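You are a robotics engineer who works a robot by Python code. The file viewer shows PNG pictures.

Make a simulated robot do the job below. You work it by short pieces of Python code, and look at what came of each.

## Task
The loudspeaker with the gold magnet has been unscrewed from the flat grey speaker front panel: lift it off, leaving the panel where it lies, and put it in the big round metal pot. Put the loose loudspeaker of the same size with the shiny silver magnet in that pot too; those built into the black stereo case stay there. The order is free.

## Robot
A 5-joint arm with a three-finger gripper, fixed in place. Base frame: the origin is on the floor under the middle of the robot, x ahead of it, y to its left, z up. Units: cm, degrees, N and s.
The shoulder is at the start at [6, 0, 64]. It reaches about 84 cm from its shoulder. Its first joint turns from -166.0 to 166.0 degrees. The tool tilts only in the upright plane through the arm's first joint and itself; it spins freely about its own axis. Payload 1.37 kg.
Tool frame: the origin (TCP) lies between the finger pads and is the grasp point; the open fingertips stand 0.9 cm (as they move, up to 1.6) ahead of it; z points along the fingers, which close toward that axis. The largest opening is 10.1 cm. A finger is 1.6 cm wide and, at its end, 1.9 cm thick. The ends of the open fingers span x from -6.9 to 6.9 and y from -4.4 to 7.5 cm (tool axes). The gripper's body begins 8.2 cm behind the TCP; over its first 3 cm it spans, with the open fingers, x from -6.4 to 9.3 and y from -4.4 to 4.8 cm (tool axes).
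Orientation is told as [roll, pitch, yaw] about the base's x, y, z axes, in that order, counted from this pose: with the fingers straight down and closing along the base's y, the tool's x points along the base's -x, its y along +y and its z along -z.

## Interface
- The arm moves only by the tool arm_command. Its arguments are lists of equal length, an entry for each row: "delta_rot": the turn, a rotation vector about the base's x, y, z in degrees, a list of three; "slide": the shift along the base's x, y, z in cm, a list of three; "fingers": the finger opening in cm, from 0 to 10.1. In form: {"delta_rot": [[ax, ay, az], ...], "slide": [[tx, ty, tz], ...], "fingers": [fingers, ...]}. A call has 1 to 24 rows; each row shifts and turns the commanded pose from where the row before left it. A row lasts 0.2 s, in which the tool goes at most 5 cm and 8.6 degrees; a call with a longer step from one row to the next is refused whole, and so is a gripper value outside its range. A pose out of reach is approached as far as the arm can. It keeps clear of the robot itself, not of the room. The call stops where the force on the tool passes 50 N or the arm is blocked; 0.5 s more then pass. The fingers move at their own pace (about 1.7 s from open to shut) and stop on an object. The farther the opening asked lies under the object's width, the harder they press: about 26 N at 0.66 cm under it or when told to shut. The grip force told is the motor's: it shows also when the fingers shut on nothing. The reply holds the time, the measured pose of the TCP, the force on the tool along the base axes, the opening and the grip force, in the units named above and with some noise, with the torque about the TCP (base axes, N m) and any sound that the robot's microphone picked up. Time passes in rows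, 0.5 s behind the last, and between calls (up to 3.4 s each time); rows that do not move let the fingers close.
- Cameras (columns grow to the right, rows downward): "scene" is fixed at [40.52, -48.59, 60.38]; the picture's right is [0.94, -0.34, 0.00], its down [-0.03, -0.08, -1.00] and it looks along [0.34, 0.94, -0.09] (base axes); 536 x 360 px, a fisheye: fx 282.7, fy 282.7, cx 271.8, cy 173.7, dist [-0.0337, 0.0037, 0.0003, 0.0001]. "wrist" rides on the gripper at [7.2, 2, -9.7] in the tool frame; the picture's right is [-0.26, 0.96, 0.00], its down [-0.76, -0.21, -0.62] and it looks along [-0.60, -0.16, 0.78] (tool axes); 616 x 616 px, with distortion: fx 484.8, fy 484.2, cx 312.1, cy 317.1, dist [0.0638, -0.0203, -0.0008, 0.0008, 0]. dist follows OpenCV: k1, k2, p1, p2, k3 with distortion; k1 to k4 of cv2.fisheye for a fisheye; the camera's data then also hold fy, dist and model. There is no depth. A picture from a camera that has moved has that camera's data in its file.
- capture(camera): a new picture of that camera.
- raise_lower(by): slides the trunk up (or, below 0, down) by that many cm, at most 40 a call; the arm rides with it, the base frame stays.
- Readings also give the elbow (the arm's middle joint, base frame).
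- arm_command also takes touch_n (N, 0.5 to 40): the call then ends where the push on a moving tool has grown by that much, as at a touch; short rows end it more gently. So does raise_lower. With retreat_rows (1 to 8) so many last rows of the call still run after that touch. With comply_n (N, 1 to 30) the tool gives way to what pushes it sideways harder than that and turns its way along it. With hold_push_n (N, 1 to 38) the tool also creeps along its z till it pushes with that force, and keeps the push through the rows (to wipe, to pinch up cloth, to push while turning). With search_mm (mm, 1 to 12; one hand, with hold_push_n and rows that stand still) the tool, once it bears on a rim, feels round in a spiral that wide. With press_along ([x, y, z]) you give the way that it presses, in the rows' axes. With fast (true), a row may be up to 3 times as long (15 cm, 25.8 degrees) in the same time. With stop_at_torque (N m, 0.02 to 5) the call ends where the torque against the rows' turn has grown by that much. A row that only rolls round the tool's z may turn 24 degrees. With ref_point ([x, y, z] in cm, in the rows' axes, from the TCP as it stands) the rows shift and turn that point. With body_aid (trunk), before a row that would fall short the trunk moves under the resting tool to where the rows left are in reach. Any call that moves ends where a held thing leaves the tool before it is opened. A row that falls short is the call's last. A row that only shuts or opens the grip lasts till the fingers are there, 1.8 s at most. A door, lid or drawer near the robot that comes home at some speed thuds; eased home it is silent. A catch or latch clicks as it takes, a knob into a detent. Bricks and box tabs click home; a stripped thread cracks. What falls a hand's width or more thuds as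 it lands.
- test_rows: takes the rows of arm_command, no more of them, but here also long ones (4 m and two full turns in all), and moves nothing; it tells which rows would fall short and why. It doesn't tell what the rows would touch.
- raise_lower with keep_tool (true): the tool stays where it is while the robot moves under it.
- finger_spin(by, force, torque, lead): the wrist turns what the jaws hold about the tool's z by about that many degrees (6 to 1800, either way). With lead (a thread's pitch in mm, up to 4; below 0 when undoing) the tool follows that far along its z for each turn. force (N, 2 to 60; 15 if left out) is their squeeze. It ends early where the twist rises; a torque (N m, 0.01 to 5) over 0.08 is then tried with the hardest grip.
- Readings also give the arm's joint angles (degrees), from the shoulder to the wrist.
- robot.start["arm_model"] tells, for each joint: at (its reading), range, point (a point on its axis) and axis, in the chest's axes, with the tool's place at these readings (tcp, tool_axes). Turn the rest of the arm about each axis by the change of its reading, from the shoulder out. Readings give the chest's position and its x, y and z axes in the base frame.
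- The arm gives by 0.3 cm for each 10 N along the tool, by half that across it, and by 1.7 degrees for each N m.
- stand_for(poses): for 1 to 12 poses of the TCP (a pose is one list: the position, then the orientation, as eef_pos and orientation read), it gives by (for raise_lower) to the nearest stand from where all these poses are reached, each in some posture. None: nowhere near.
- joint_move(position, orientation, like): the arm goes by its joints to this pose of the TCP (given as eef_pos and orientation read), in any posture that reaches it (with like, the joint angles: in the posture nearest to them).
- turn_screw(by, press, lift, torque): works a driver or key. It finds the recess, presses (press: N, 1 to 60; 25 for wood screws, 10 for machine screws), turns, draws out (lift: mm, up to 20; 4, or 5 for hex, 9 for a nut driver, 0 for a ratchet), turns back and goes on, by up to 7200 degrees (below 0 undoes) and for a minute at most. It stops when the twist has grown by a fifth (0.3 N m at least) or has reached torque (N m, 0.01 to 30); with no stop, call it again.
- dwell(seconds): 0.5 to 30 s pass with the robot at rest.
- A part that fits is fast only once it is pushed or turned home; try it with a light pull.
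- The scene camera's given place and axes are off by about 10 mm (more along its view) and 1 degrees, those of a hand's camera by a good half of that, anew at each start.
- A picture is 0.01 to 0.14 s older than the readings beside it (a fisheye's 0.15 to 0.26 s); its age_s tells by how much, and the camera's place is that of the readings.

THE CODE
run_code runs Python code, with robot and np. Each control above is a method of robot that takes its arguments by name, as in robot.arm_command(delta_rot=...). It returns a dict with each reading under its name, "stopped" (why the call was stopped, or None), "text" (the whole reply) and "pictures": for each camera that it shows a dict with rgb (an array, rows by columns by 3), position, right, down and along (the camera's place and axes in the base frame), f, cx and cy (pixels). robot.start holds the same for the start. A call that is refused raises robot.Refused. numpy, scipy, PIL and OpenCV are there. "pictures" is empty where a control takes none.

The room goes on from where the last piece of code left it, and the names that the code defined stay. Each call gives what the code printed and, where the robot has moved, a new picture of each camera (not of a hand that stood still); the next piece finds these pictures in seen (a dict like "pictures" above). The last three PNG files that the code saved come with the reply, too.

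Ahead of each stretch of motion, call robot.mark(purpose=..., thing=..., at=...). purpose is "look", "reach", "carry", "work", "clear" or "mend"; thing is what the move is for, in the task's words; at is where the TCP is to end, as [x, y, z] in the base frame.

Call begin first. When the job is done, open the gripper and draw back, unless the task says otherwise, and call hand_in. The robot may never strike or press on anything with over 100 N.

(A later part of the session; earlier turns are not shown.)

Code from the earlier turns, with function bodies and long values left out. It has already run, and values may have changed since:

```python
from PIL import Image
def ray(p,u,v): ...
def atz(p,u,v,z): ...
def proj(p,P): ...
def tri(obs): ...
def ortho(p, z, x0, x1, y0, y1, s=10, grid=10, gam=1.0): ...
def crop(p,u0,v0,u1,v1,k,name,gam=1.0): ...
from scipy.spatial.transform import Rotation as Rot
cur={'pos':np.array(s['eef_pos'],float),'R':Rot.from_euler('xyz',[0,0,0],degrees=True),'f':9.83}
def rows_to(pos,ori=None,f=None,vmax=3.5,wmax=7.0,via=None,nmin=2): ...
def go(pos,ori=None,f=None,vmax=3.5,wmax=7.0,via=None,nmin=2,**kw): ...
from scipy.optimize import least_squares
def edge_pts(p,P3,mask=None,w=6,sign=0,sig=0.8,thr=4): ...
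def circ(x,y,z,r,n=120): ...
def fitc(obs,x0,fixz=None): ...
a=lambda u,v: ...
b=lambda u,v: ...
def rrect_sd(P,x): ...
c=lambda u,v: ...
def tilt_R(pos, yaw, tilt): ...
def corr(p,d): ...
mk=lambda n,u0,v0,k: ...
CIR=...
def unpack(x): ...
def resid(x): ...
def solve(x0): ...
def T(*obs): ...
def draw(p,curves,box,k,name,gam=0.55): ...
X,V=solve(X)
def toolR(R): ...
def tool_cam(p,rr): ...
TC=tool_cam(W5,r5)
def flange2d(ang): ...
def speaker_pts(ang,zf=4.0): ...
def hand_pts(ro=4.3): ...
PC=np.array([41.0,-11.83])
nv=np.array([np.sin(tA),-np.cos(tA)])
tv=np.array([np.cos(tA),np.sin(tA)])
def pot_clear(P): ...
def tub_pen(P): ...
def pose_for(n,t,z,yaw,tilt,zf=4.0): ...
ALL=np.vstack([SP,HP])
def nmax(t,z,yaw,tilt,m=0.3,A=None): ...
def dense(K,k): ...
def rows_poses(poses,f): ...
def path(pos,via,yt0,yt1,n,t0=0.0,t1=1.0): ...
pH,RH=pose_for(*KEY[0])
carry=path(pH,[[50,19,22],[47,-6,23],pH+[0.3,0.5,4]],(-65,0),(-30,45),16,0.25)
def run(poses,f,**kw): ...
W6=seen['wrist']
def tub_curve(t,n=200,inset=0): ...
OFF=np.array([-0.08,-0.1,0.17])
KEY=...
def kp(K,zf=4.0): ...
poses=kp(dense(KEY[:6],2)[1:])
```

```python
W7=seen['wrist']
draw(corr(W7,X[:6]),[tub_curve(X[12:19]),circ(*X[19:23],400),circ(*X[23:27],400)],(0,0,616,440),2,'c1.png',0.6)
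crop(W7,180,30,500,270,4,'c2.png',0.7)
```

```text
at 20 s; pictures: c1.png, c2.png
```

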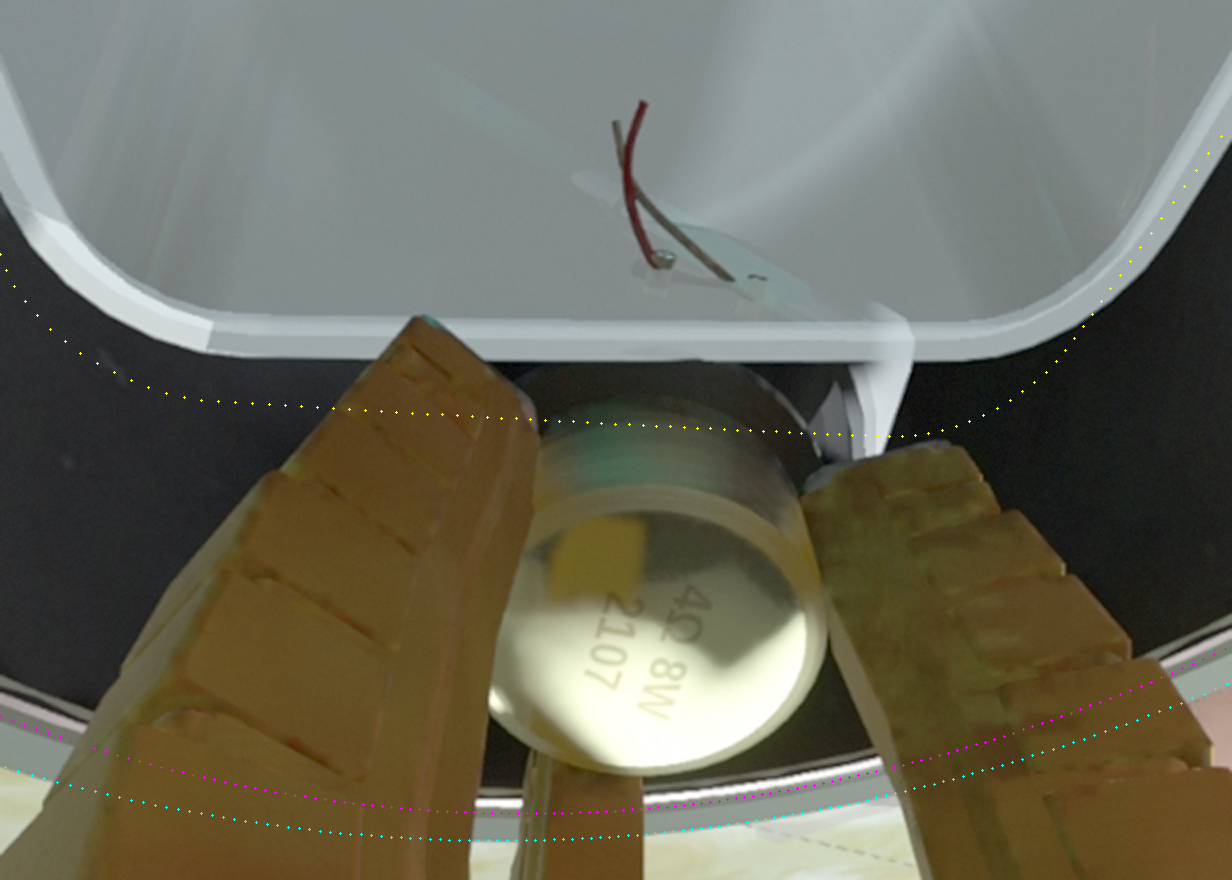

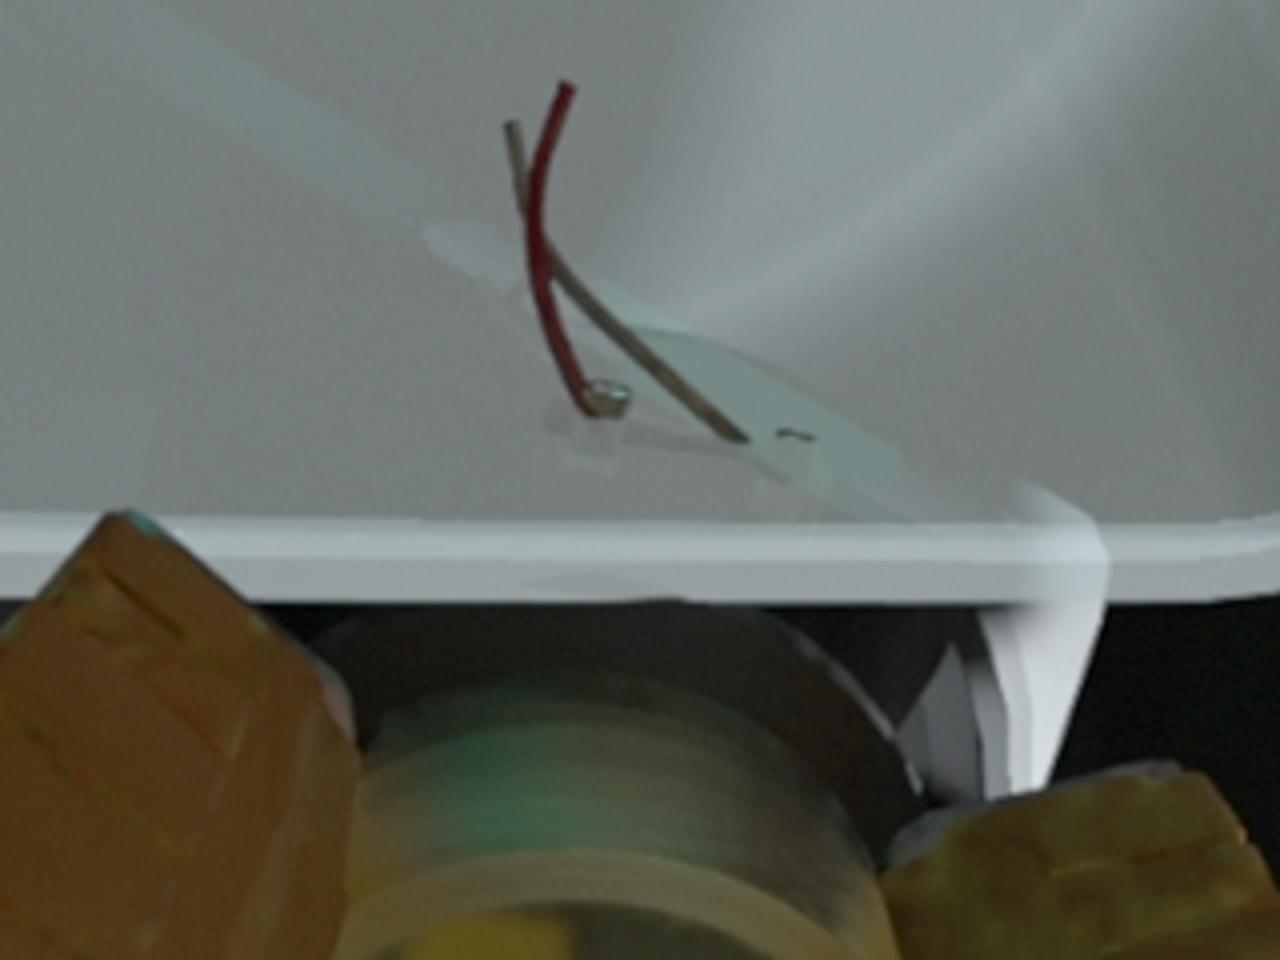

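```python
def fit_tub(p,pts,free_z=True):
    pc=corr(p,X[:6]);t0=X[12:19]
    def rs(x):
        t=t0.copy();t[:4]=x
        return [rrect_sd(atz(pc,u,v,t[2]),t) for u,v in pts]+[0 if free_z else 10*(x[2]-t0[2])]
    f=least_squares(rs,t0[:4]);d=f.x[:2]-t0[:2]
    print('tub',f.x[:3],'yaw',np.degrees(f.x[3]),'shift n,t',d@nv,d@tv,'res',np.abs(f.fun).max());return np.r_[f.x,t0[4:]]
pts=[(u/2,v/2) for u,v in [(2,203),(32,250),(110,316),(208,352),(330,358),(600,359),(950,361),(1020,349),(1095,315),(1165,248),(1230,160)]]
fit_tub(W7,pts);fit_tub(W7,pts,False)
```

```text
tub [ 39.22 -10.8    9.87] yaw 44.2136841195424 shift n,t -1.2583064830719606 0.09129983310245947 res 0.040879493700397784
tub [ 39.34 -10.87   9.74] yaw 44.18326690729145 shift n,t -1.1227689058246566 0.13568122114330786 res 0.12437271751762102
at 20 s; pictures: none, as the robot has not moved
```

```python
K2=np.array([[5.55,0.5,8.8,-25,21],[5.25,0.1,6.8,-22,9],[5.0,-0.1,4.4,-20,0],[4.7,-0.2,2.8,-20,0],[3.85,-0.3,1.7,-20,0],[3.85,-0.3,1.1,-20,0],[3.85,-0.3,0.7,-20,0],[3.85,-0.3,0.3,-20,0]])
poses=kp(dense(K2,2)[1:])
robot.mark(purpose='carry',thing='loudspeaker with the gold magnet',at=poses[-1][0].tolist())
r=run(poses,3.2,touch_n=3.5)
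```

```text
stopped in row 2: the force on the tool changed by as much as was asked; the commanded pose now lies on the row's line, as far along as the tool got
clock: 20.7
eef_pos: [43.9, -15.6, 12.13]
orientation: [0.7, -17.3, -24.4]
ft_force: [1.1, -0.5, -0.9]
torque: [-0.03, 0.02, -0.04]
width: 3.87
finger_force: 27.8
joint angles: [22.2, 88.9, 0.0, 98.4, 0.0, -24.8, 2.2]
elbow: [37.3, -12.75, 61.18]
joints allow a turn about the tool's z of: [170.0, -170.0]
trunk travel left (down, up): [-3.9, 55.1]
chest position: [0.11, -0.05, 63.92]
chest axes: [[1.0, 0.0, -0.0002], [0.0, 1.0, -0.0002], [0.0002, 0.0002, 1.0]]
stopped in row 2: the force on the tool changed by as much as was asked; the commanded pose now lies on the row's line, as far along as the tool got
cmd [ 43.16 -15.08   4.47] [  0.   0. -20.]
at 21 s; pictures: scene, wrist
```

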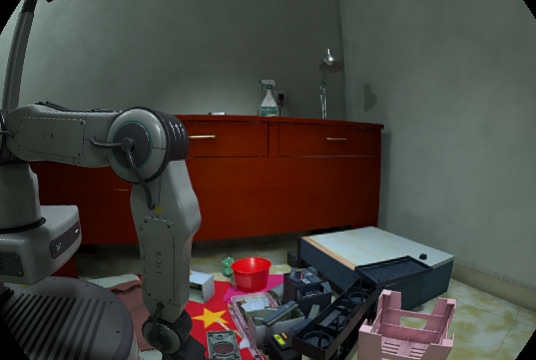

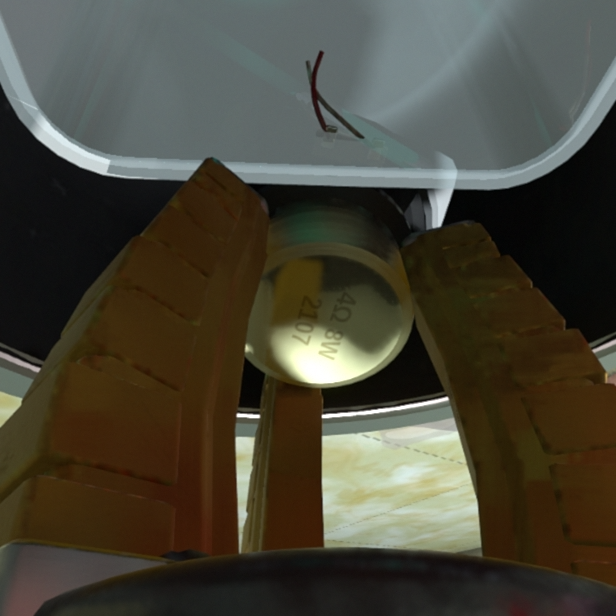

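```python
W8=seen['wrist'];r8=r
t7=fit_tub(W7,pts)
def auto_tub(p,t,mask,w=8):
    for ww in(w,4):
        E=edge_pts(corr(p,X[:6]),tub_curve(t,300),mask,w=ww,thr=12)
        t=fit_tub(p,E)
    return t
p8=corr(W8,X[:6])
Rm=Rot.from_euler('xyz',r['orientation'],degrees=True);Wd=ALL@toolR(Rm).T+r['eef_pos']
print('pot clear',pot_clear(Wd).min(),pot_clear(Wd).argmin(),tub_pen(Wd))
c_=toolR(Rm)[:,2]*4+r['eef_pos'];print('flange n,t,z',(c_[:2]-PC)@nv,(c_[:2]-PC)@tv,c_[2])
print('finger corner tool',[atz(TC,211,157,z) for z in(1.2,1.5)],[atz(TC,*q,1.5) for q in[(268,203),(475,222),(402,243)]])
print('finger corner base',toolR(Rm)@atz(TC,211,157,1.5)+r['eef_pos'])
draw(p8,[tub_curve(t7),circ(*X[19:23],400),circ(*X[23:27],400)],(0,0,616,460),2,'c1.png',0.6)
```

```text
tub [ 39.22 -10.8    9.87] yaw 44.2136841195424 shift n,t -1.2583064830719606 0.09129983310245947 res 0.040879493700397784
pot clear -0.002649911040164099 50 (np.float64(1.3366584733772826), (np.float64(-2.2), np.float64(9.5), np.int64(769)))
flange n,t,z 5.802975172213619 0.3663464297146694 8.311241818479427
finger corner tool [array([ 4.29, -1.5 ,  1.2 ]), array([ 4.21, -1.59,  1.5 ])] [array([ 2.7 , -0.63,  1.5 ]), array([0.66, 4.5 , 1.5 ]), array([0.58, 2.54, 1.5 ])]
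finger corner base [ 40.01 -15.56   9.43]
at 21 s; pictures: c1.png
```

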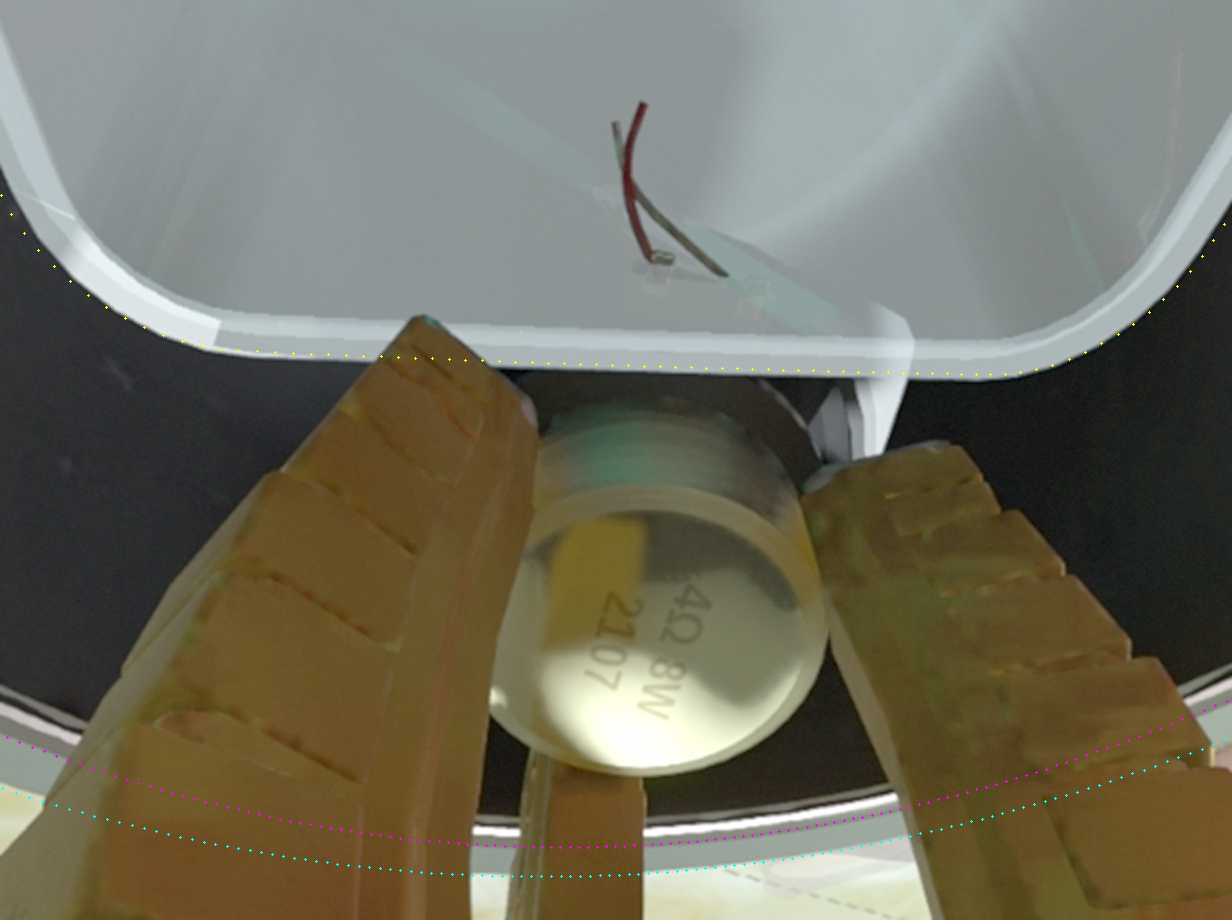

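```python
k0=np.array([5.55,0.5,8.8,-25,21])+0.6*np.array([-0.15,-0.2,-1.0,1.5,-6])
cur['pos'],cur['R']=kp([k0])[0]
K3=np.array([k0,[5.2,0.25,8.55,-21,10],[4.9,0.15,8.2,-18,2],[4.75,0.1,6.8,-17,0],[4.7,0.0,4.5,-17,0]])
poses=kp(dense(K3,2)[1:])
robot.mark(purpose='carry',thing='loudspeaker with the gold magnet',at=poses[-1][0].tolist())
r=run(poses,3.2,touch_n=4)
def state(r,zf=4.0):
    Rm=Rot.from_euler('xyz',r['orientation'],degrees=True);Wd=ALL@toolR(Rm).T+r['eef_pos']
    c_=toolR(Rm)[:,2]*zf+r['eef_pos'];print('flange n,t,z',np.array([(c_[:2]-PC)@nv,(c_[:2]-PC)@tv,c_[2]]),'pot clear %.2f'%pot_clear(Wd).min())
state(r)
```

```text
None
clock: 23.5
eef_pos: [44.32, -15.58, 8.61]
orientation: [0.0, -0.4, -17.2]
ft_force: [0.6, -0.5, -1.9]
torque: [-0.03, 0.01, 0.01]
width: 3.87
finger_force: 28.2
joint angles: [22.0, 95.1, 0.0, 75.4, 0.0, 9.2, -4.9]
elbow: [36.96, -12.72, 57.42]
joints allow a turn about the tool's z of: [170.0, -160.0]
trunk travel left (down, up): [-3.9, 55.1]
chest position: [0.12, -0.05, 63.92]
chest axes: [[1.0, 0.0, -0.0003], [0.0, 1.0, -0.0001], [0.0003, 0.0001, 1.0]]
cmd [ 43.93 -15.54   8.67] [  0.   0. -17.]
flange n,t,z [5.03 0.16 4.61] pot clear 0.45
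at 23 s; pictures: scene, wrist
```

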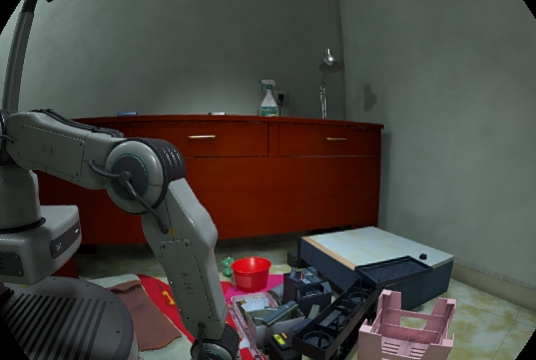

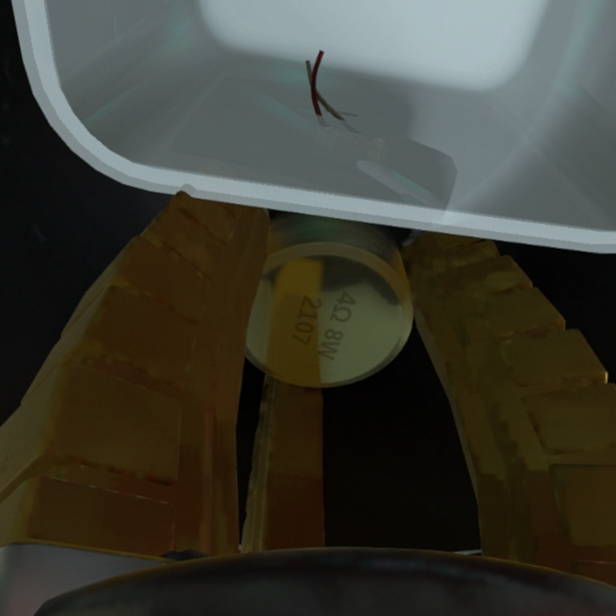

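```python
W9=seen['wrist']
t9=fit_tub(W9,[(13,3),(22,50),(32,92),(52,132),(85,163),(130,185),(290,211),(450,234),(610,253)])
K4=np.array([[4.7,0.0,4.5,-17,0],[4.4,-0.15,2.8,-17,0],[3.6,-0.3,1.7,-17,0],[3.6,-0.3,1.1,-17,0],[3.6,-0.3,0.7,-17,0],[3.6,-0.3,0.3,-17,0],[3.6,-0.3,0.0,-17,0]])
poses=kp(dense(K4,2)[1:])
if abs(t9[2]-9.74)<0.8 and abs(np.degrees(t9[3])-42)<10:
    robot.mark(purpose='carry',thing='loudspeaker with the gold magnet',at=(poses[-1][0]+[0,0,0.5]).tolist())
    r=run(poses,3.2,touch_n=3.5);state(r)
```

```text
tub [ 39.1  -10.01   9.39] yaw 47.95036835746782 shift n,t -1.9414514168371528 0.5072872193017913 res 0.035656898511178925
stopped in row 8: the force on the tool changed by as much as was asked; the commanded pose now lies on the row's line, as far along as the tool got
clock: 25.9
eef_pos: [43.34, -14.89, 5.29]
orientation: [0.0, -0.4, -17.2]
ft_force: [0.6, 0.8, -2.7]
torque: [-0.01, -0.02, 0.02]
width: 3.87
finger_force: 28.9
joint angles: [21.6, 100.8, 0.0, 70.1, 0.0, 8.7, -4.4]
elbow: [36.18, -11.95, 54.32]
joints allow a turn about the tool's z of: [170.0, -160.0]
trunk travel left (down, up): [-3.9, 55.1]
chest position: [0.12, -0.05, 63.92]
chest axes: [[1.0, 0.0, -0.0003], [0.0, 1.0, -0.0002], [0.0003, 0.0002, 1.0]]
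stopped in row 8: the force on the tool changed by as much as was asked; the commanded pose now lies on the row's line, as far along as the tool got
cmd [ 43.   -14.88   4.17] [  0.   0. -17.]
flange n,t,z [ 3.87 -0.15  1.29] pot clear 0.94
at 26 s; pictures: scene, wrist
```

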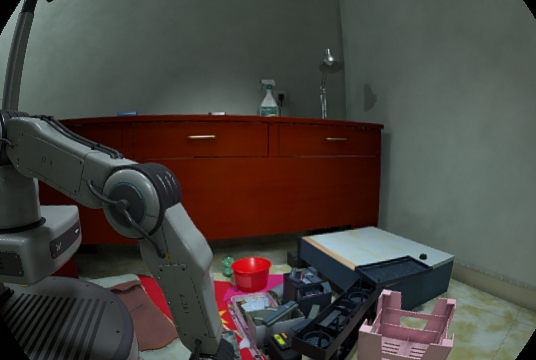

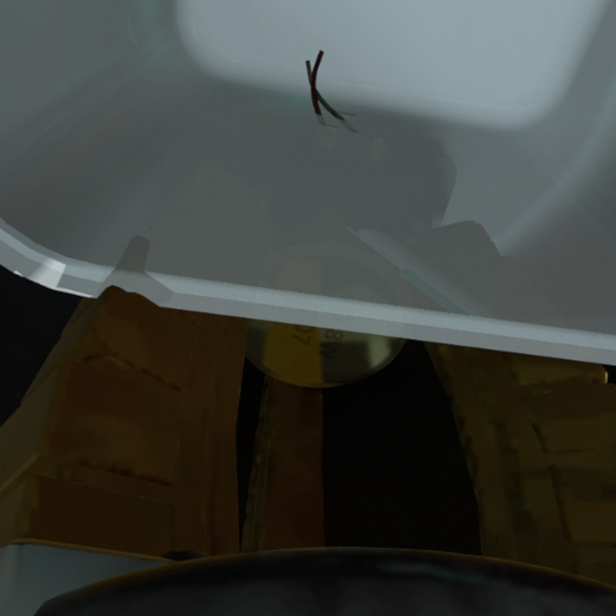

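```python
W10=seen['wrist']
t10=fit_tub(W10,[(0,264),(25,278),(53,290),(85,297),(200,311),(350,331),(500,351),(610,365)],False)
cur['pos']=np.array([43.0,-14.88,5.33]);cur['R']=Rot.from_euler('z',-17,degrees=True)
poses=[(cur['pos']+[0,0,-0.15*i],cur['R']) for i in range(1,9)]
r=run(poses,3.2,touch_n=5);state(r)
```

```text
tub [38.5  -9.4   9.74] yaw 47.47970523221868 shift n,t -2.7867484204198827 0.43952299859104466 res 0.015125456082087263
stopped in row 3: the force on the tool changed by as much as was asked; the commanded pose now lies on the row's line, as far along as the tool got
clock: 27.0
eef_pos: [43.34, -14.94, 5.32]
orientation: [0.0, -0.4, -17.2]
ft_force: [0.4, 0.3, -0.8]
torque: [-0.08, 0.0, -0.07]
width: 3.87
finger_force: 27.3
joint angles: [21.7, 100.8, 0.0, 70.2, 0.0, 8.6, -4.5]
elbow: [36.07, -11.88, 54.34]
joints allow a turn about the tool's z of: [170.0, -160.0]
trunk travel left (down, up): [-3.9, 55.1]
chest position: [0.12, -0.05, 63.92]
chest axes: [[1.0, -0.0001, -0.0002], [0.0001, 1.0, -0.0002], [0.0002, 0.0002, 1.0]]
stopped in row 3: the force on the tool changed by as much as was asked; the commanded pose now lies on the row's line, as far along as the tool got
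cmd [ 43.   -14.88   4.13] [  0.   0. -17.]
flange n,t,z [ 3.91 -0.18  1.32] pot clear 0.91
at 27 s; pictures: scene, wrist
```

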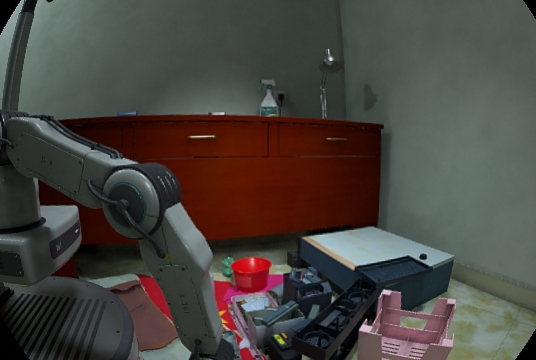

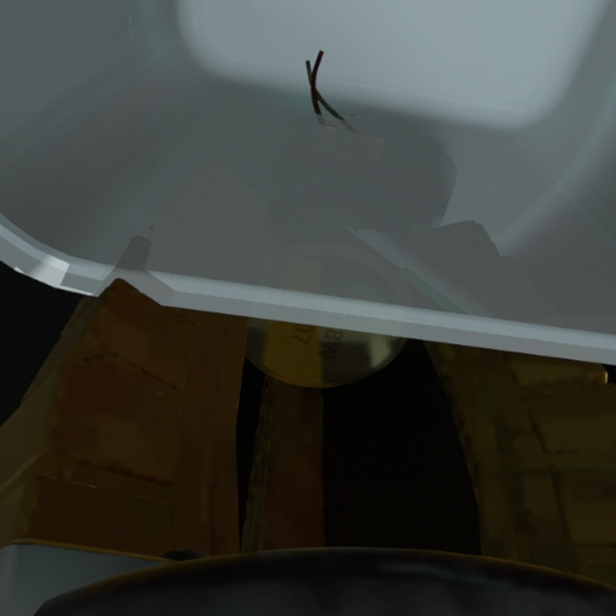

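```python
cur['pos']=np.array([43.0,-14.88,5.33]);cur['R']=Rot.from_euler('z',-17,degrees=True)
robot.mark(purpose='clear',thing='loudspeaker with the gold magnet',at=[43.2,-14.2,20])
r=robot.arm_command(delta_rot=[[0,0,0]],slide=[[0,0,0]],fingers=[5.8]);cur['f']=5.8;print(r['text'])
W11=robot.capture(camera='wrist')['pictures']['wrist'];crop(W11,0,0,616,616,2,'c1.png',0.5)
if r['width']>5.2 and np.linalg.norm(r['ft_force'])<5:
    R_=cur['R']
    poses=[(np.array(p),R_) for p in [[43.05,-14.93,5.9],[43.1,-14.98,6.9],[43.15,-15.03,8.2],[43.35,-15.25,9.8],[43.4,-15.3,11.8],[43.4,-15.3,14.2],[43.35,-15.0,16.8],[43.25,-14.5,18.9],[43.2,-14.2,20]]]
    r=run(poses,[5.8]*6+[8]*3)
```

```text
clock: 27.8
eef_pos: [43.3, -14.77, 5.36]
orientation: [0.0, -0.3, -17.2]
ft_force: [-1.2, 1.3, -0.7]
mean force: [-0.51, 0.91, -0.43]
torque: [0.05, -0.01, 0.02]
width: 5.62
finger_force: 1.2
joint angles: [21.6, 100.9, 0.0, 70.2, 0.0, 8.7, -4.5]
elbow: [36.27, -11.87, 54.1]
joints allow a turn about the tool's z of: [170.0, -160.0]
trunk travel left (down, up): [-3.9, 55.1]
chest position: [0.11, -0.05, 63.92]
chest axes: [[1.0, 0.0, -0.0002], [0.0, 1.0, -0.0002], [0.0002, 0.0002, 1.0]]
None
clock: 30.0
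eef_pos: [43.53, -14.13, 19.88]
orientation: [0.0, -0.3, -17.2]
ft_force: [-0.3, -0.2, 0.2]
torque: [-0.02, -0.02, -0.01]
width: 7.84
finger_force: 1.7
joint angles: [20.8, 75.3, 0.0, 98.2, 0.0, 6.3, -3.6]
elbow: [37.42, -12.11, 69.39]
joints allow a turn about the tool's z of: [170.0, -160.0]
trunk travel left (down, up): [-3.9, 55.1]
chest position: [0.11, -0.05, 63.92]
chest axes: [[1.0, 0.0, -0.0002], [0.0, 1.0, -0.0002], [0.0002, 0.0002, 1.0]]
cmd [ 43.2 -14.2  20. ] [  0.   0. -17.]
at 30 s; pictures: scene, wrist, c1.png
```

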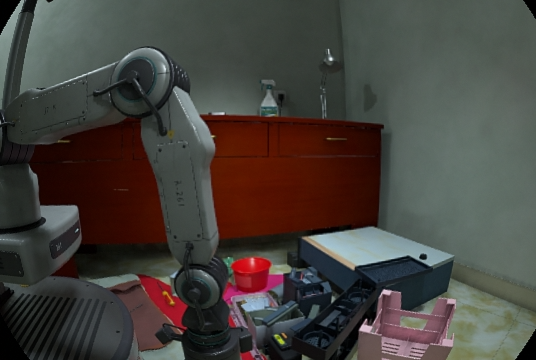

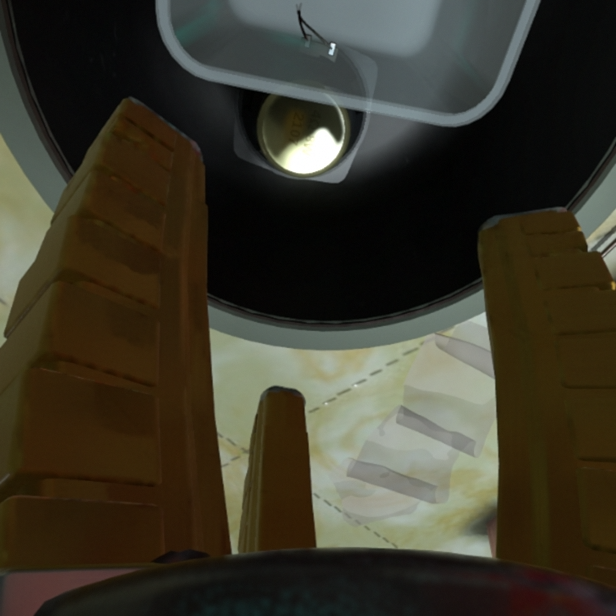

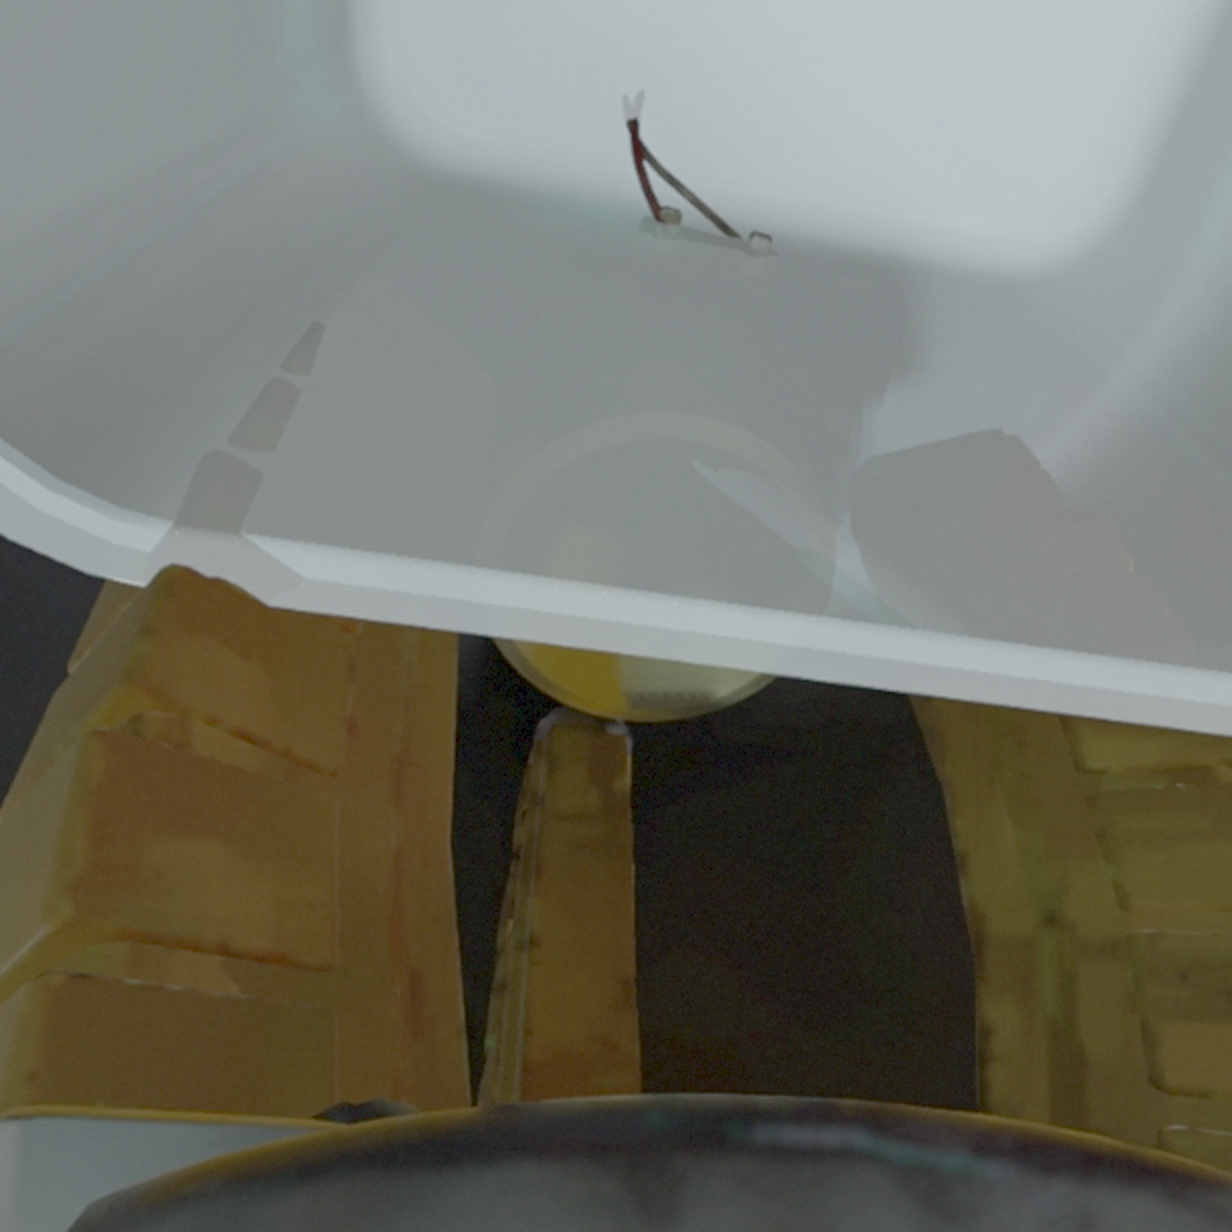

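```python
W12=seen['wrist'];p12=corr(W12,X[:6])
t12=fit_tub(W12,[(156,5),(159,35),(172,58),(195,76),(250,90),(330,105),(400,118),(450,126),(480,118),(503,93),(522,48),(540,3)])
x=X[19:23].copy()
E=edge_pts(p12,circ(*x,300),lambda q:(215<q[0]<470) or (q[0]<45 and q[1]<205) or q[0]>590,w=8);print(fitc([(p12,E)],x,12.79))
G12=[(257,130),(268,100),(303,87),(338,101),(350,133),(337,163),(303,177),(270,162)]
print(fitc([(p12,G12)],[43,-14,5.6,2.3],5.6))
draw(p12,[tub_curve(t12),circ(*X[19:23],400),circ(*X[23:27],400)],(0,0,616,400),2,'c1.png',0.5)
Image.fromarray(ortho(p12,1.0,32,54,-24,-2,40,2,0.45)).save('o1.png')
crop(W12,210,0,410,200,6,'c2.png',0.5)
```

```text
tub [38.5  -9.59  9.71] yaw 46.97738967229922 shift n,t -2.6452221168026644 0.31153686166644967 res 0.02859434813638906
(array([ 40.63, -11.23,  12.79,  12.05]), np.float64(0.0803488254385556))
(array([ 43.03, -14.7 ,   5.6 ,   2.24]), np.float64(0.034324982534931436))
at 30 s; pictures: c1.png, o1.png, c2.png
```

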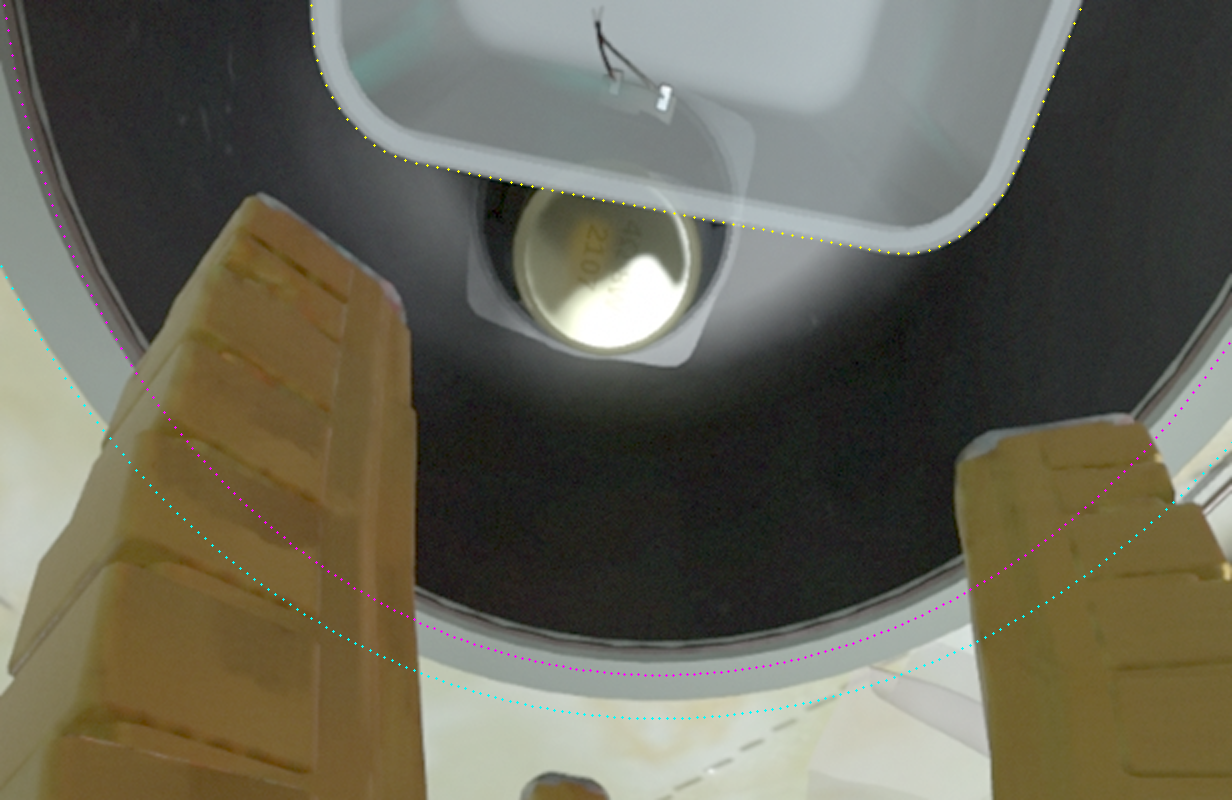

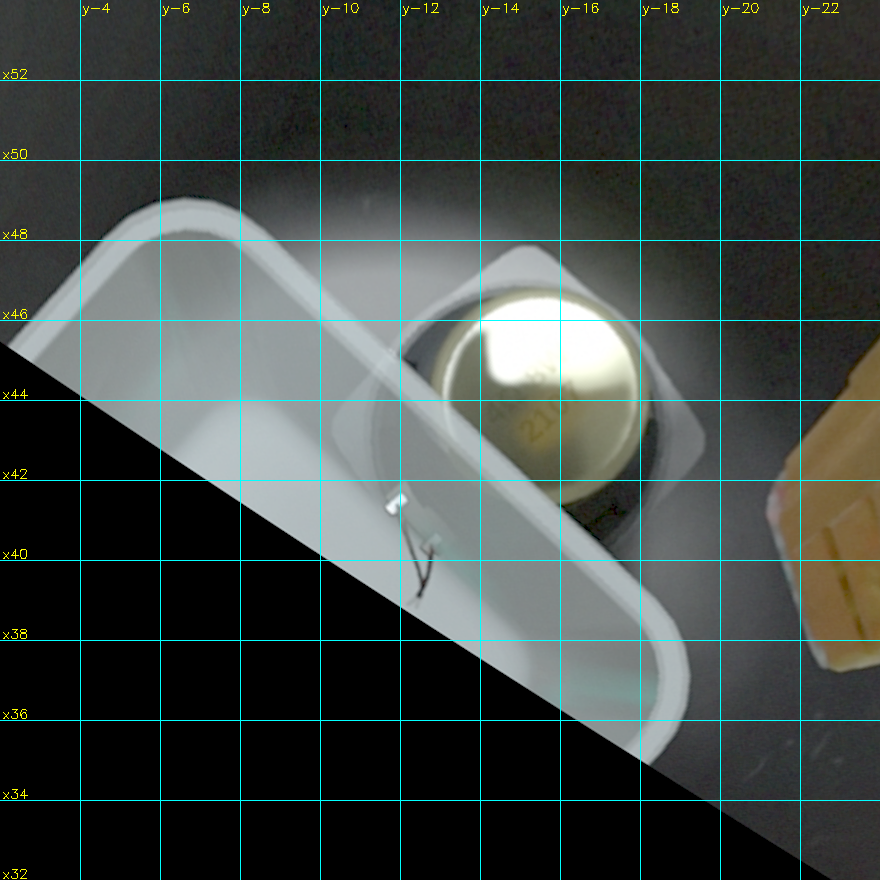

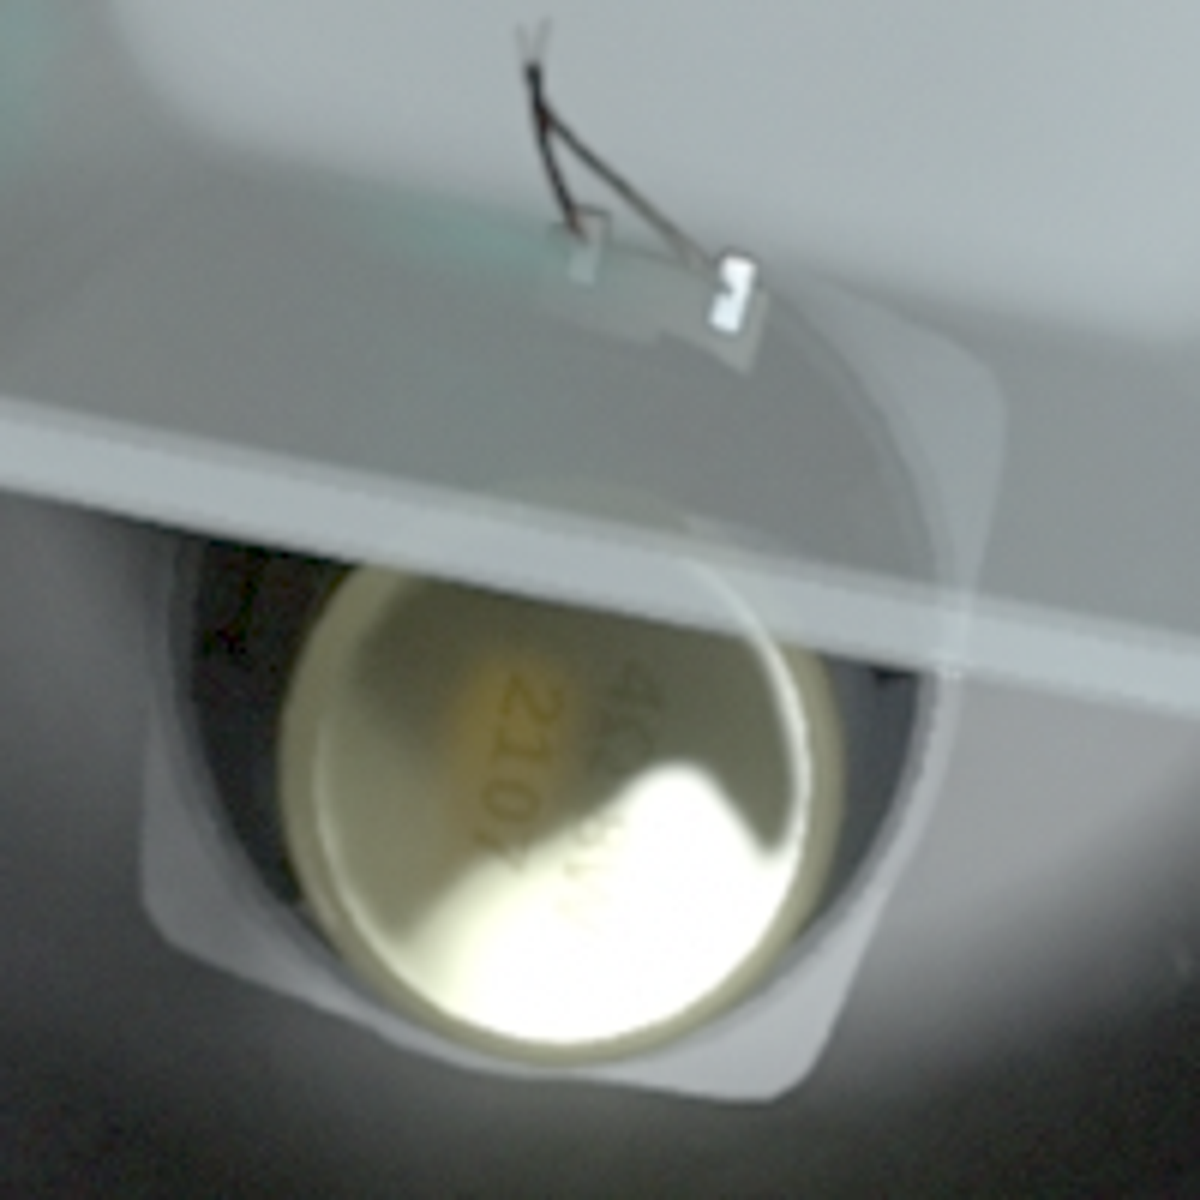

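```python
PO=[(u/2,v/2) for u,v in [(0,270),(50,352),(105,425),(420,650),(520,684),(660,700),(800,686),(900,657),(970,625),(1180,480),(1228,430)]]
PI=[(u/2,v/2) for u,v in [(4,3),(28,120),(70,235),(130,360),(418,609),(520,645),(660,661),(800,644),(900,610),(963,577),(1146,424),(1226,328)]]
def fit_pot(pc,PO,PI,z=None):
    f=least_squares(lambda x:[np.linalg.norm(atz(pc,u,v,x[2] if z is None else z)[:2]-x[:2])-R for L_,R in((PO,11.69),(PI,10.34)) for u,v in L_],[41,-11.8,12.8]);print(f.x,f.fun);return f.x
fit_pot(p12,PO,PI,12.8);xp=fit_pot(p12,PO,PI)
draw(p12,[circ(*xp,11.69,400),circ(*xp,10.34,400),circ(xp[0],xp[1],xp[2]-0.7,10.1,400)],(0,0,616,400),2,'c1.png',0.6)
fit_pot(p8,[(u/2,v/2) for u,v in [(0,777),(40,793),(480,874),(660,876),(800,860),(920,838),(1228,731)]],[(u/2,v/2) for u,v in [(0,728),(70,757),(480,842),(660,842),(800,825),(900,805),(1228,688)]],12.8)
```

```text
[ 40.58 -11.6   12.8 ] [ 0.03  0.03  0.02 -0.19 -0.09 -0.06 -0.02 -0.   -0.04  0.04  0.02 -0.11
 -0.07 -0.07  0.1   0.09  0.1   0.07  0.07  0.05 -0.   -0.13 -0.06]
[ 40.64 -11.65  12.73] [ 0.06  0.05  0.04 -0.2  -0.1  -0.07 -0.02  0.   -0.03  0.07  0.06 -0.07
 -0.04 -0.04  0.11  0.07  0.09  0.06  0.06  0.05  0.01 -0.1  -0.02]
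[ 41.03 -11.8   12.8 ] [-0.25 -0.17 -0.    0.24  0.24  0.26 -0.24 -0.02  0.02 -0.    0.01 -0.05
 -0.08 -0.33]
at 30 s; pictures: c1.png
```

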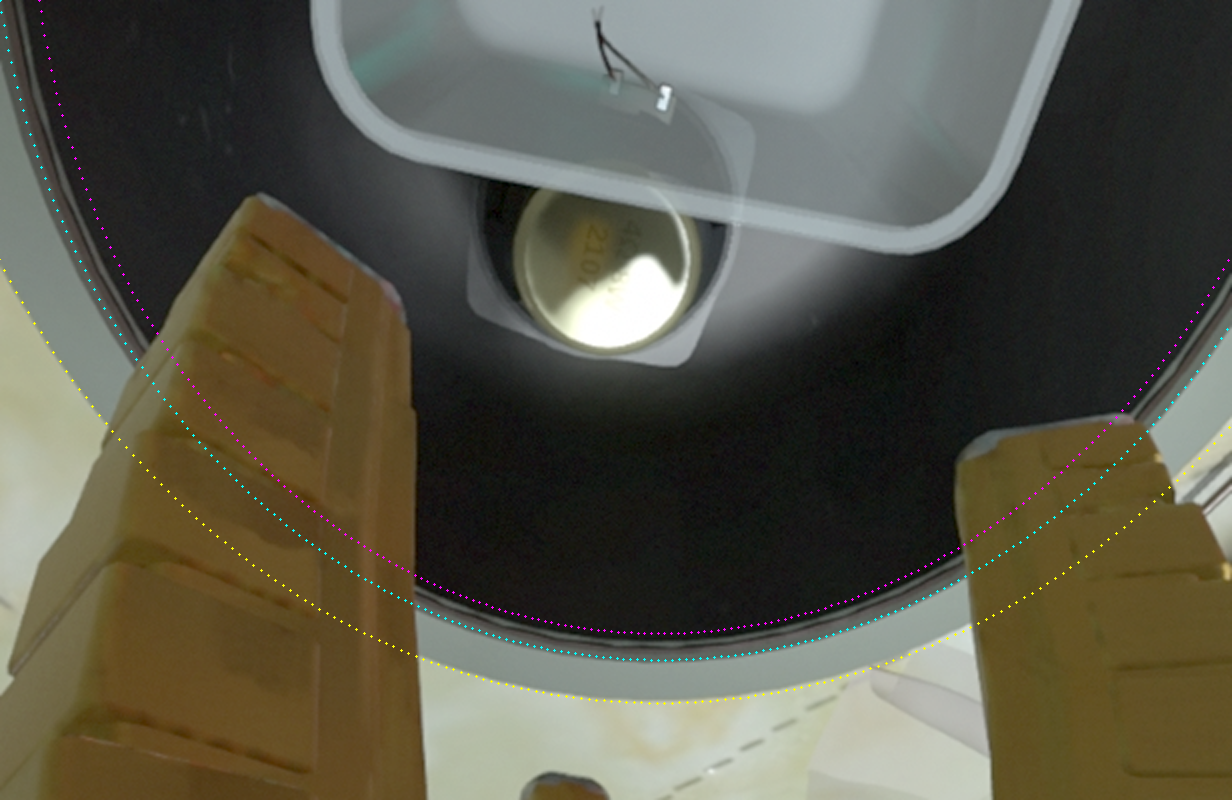

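```python
PC=np.array([40.61,-11.62]);TBc=t12[:2].copy();tA=t12[3];nv=np.array([np.sin(tA),-np.cos(tA)]);tv=np.array([np.cos(tA),np.sin(tA)])
P=np.array([45.8,6.06,13.0])
poses=path(P,[[45.8,6.4,21]],(-17,0),(-60,0),11)
print(np.array([p for p,_ in poses]))
robot.mark(purpose='reach',thing='loose loudspeaker with the silver magnet',at=P.tolist())
r=run(poses,6.8)
```

```text
[[ 43.3  -13.37  20.04]
 [ 43.55 -11.47  20.13]
 [ 43.92  -8.52  20.28]
 [ 44.29  -5.57  20.42]
 [ 44.66  -2.62  20.56]
 [ 45.04   0.33  20.49]
 [ 45.41   3.25  20.06]
 [ 45.73   5.76  18.61]
 [ 45.8    6.18  15.76]
 [ 45.8    6.1   13.84]
 [ 45.8    6.06  13.  ]]
None
clock: 32.6
eef_pos: [46.32, 6.07, 12.81]
orientation: [-0.2, 0.0, -60.4]
ft_force: [0.1, 0.1, -0.1]
torque: [0.01, -0.01, 0.0]
width: 6.62
finger_force: 2.4
joint angles: [-8.6, 87.4, 0.0, 85.4, 0.0, 7.2, 69.0]
elbow: [39.54, 5.05, 62.19]
joints allow a turn about the tool's z of: [100.0, -240.0]
trunk travel left (down, up): [-3.9, 55.1]
chest position: [0.12, -0.0, 63.92]
chest axes: [[1.0, 0.0, -0.0003], [0.0, 1.0, -0.0009], [0.0003, 0.0009, 1.0]]
cmd [45.8   6.06 13.  ] [  0.   0. -60.]
at 33 s; pictures: scene, wrist
```

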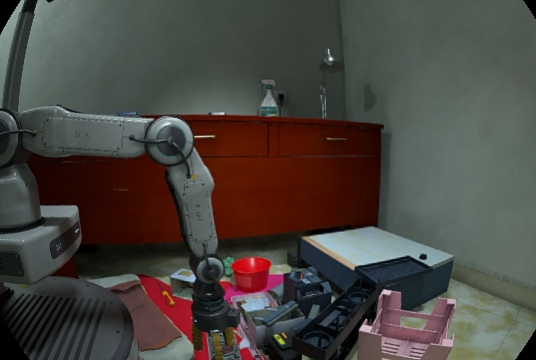

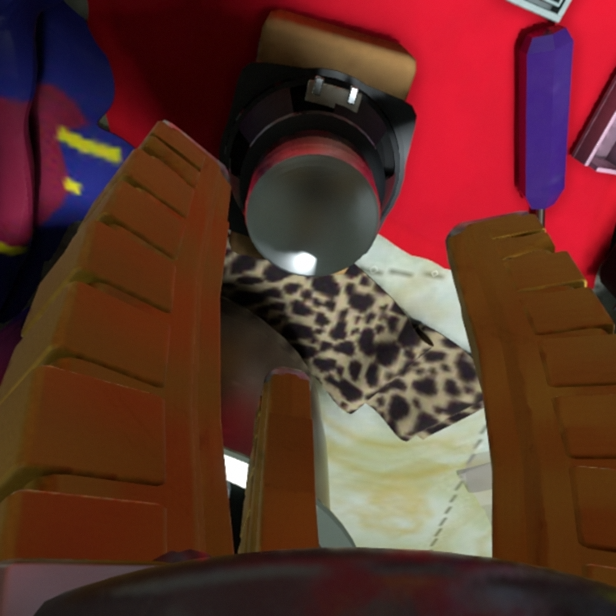

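```python
W13=seen['wrist'];p13=corr(W13,X[:6])
S13=[(246,214),(265,172),(315,154),(362,173),(380,216),(360,259),(312,276),(264,256)]
sv,e=fitc([(p13,S13)]+[(V[k],[(u,v)]) for k,u,v in CIR['silver']],X[27:31]);print(sv,e,fitc([(p13,S13)],sv,7.52))
print([atz(p13,*q,2.7) for q in[(246,65),(415,109)]])
cur['pos']=cur['pos']+np.array([0.38,0,-0.05])
P=np.array([sv[0]-0.16,sv[1]-0.03,sv[2]-0.62])
if np.linalg.norm(sv[:3]-[45.94,6.06,7.52])<0.4:
    robot.mark(purpose='reach',thing='loose loudspeaker with the silver magnet',at=P.tolist())
    r=go(P,[0,0,-60],f=6.8,vmax=1.6)
    if not r['stopped'] and np.linalg.norm(np.array(r['eef_pos'])-P)<0.5 and np.linalg.norm(r['ft_force'])<4:
        r=robot.arm_command(delta_rot=[[0,0,0]],slide=[[0,0,0]],fingers=[3.2]);cur['f']=3.2;print(r['text'])
```

```text
[45.99  6.07  7.46  2.33] 0.03253878300555435 (array([46.02,  6.12,  7.52,  2.35]), np.float64(0.01396556128925086))
[array([42.63,  9.36,  2.7 ]), array([49.4 ,  9.42,  2.7 ])]
clock: 34.1
eef_pos: [45.88, 6.0, 6.73]
orientation: [-0.1, 0.0, -60.3]
ft_force: [-0.3, -0.9, -0.2]
torque: [0.0, 0.03, 0.01]
width: 6.62
finger_force: 1.6
joint angles: [-8.6, 98.2, 0.0, 73.1, 0.0, 8.7, 68.9]
elbow: [38.81, 4.65, 55.52]
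joints allow a turn about the tool's z of: [100.0, -240.0]
trunk travel left (down, up): [-3.9, 55.1]
chest position: [0.12, -0.0, 63.92]
chest axes: [[1.0, 0.0, -0.0003], [0.0, 1.0, -0.0009], [0.0003, 0.0009, 1.0]]
clock: 35.3
eef_pos: [45.92, 6.02, 6.95]
orientation: [-0.1, 0.0, -60.3]
ft_force: [-0.1, -0.1, 6.1]
mean force: [-0.07, -0.15, 2.37]
torque: [0.01, 0.01, 0.0]
width: 3.95
finger_force: 28.6
joint angles: [-8.6, 97.9, 0.0, 73.4, 0.0, 8.7, 68.9]
elbow: [38.63, 4.79, 55.91]
joints allow a turn about the tool's z of: [100.0, -240.0]
trunk travel left (down, up): [-3.9, 55.1]
chest position: [0.09, -0.01, 63.93]
chest axes: [[1.0, 0.0, 0.0001], [0.0, 1.0, -0.0009], [-0.0001, 0.0009, 1.0]]
at 35 s; pictures: scene, wrist
```

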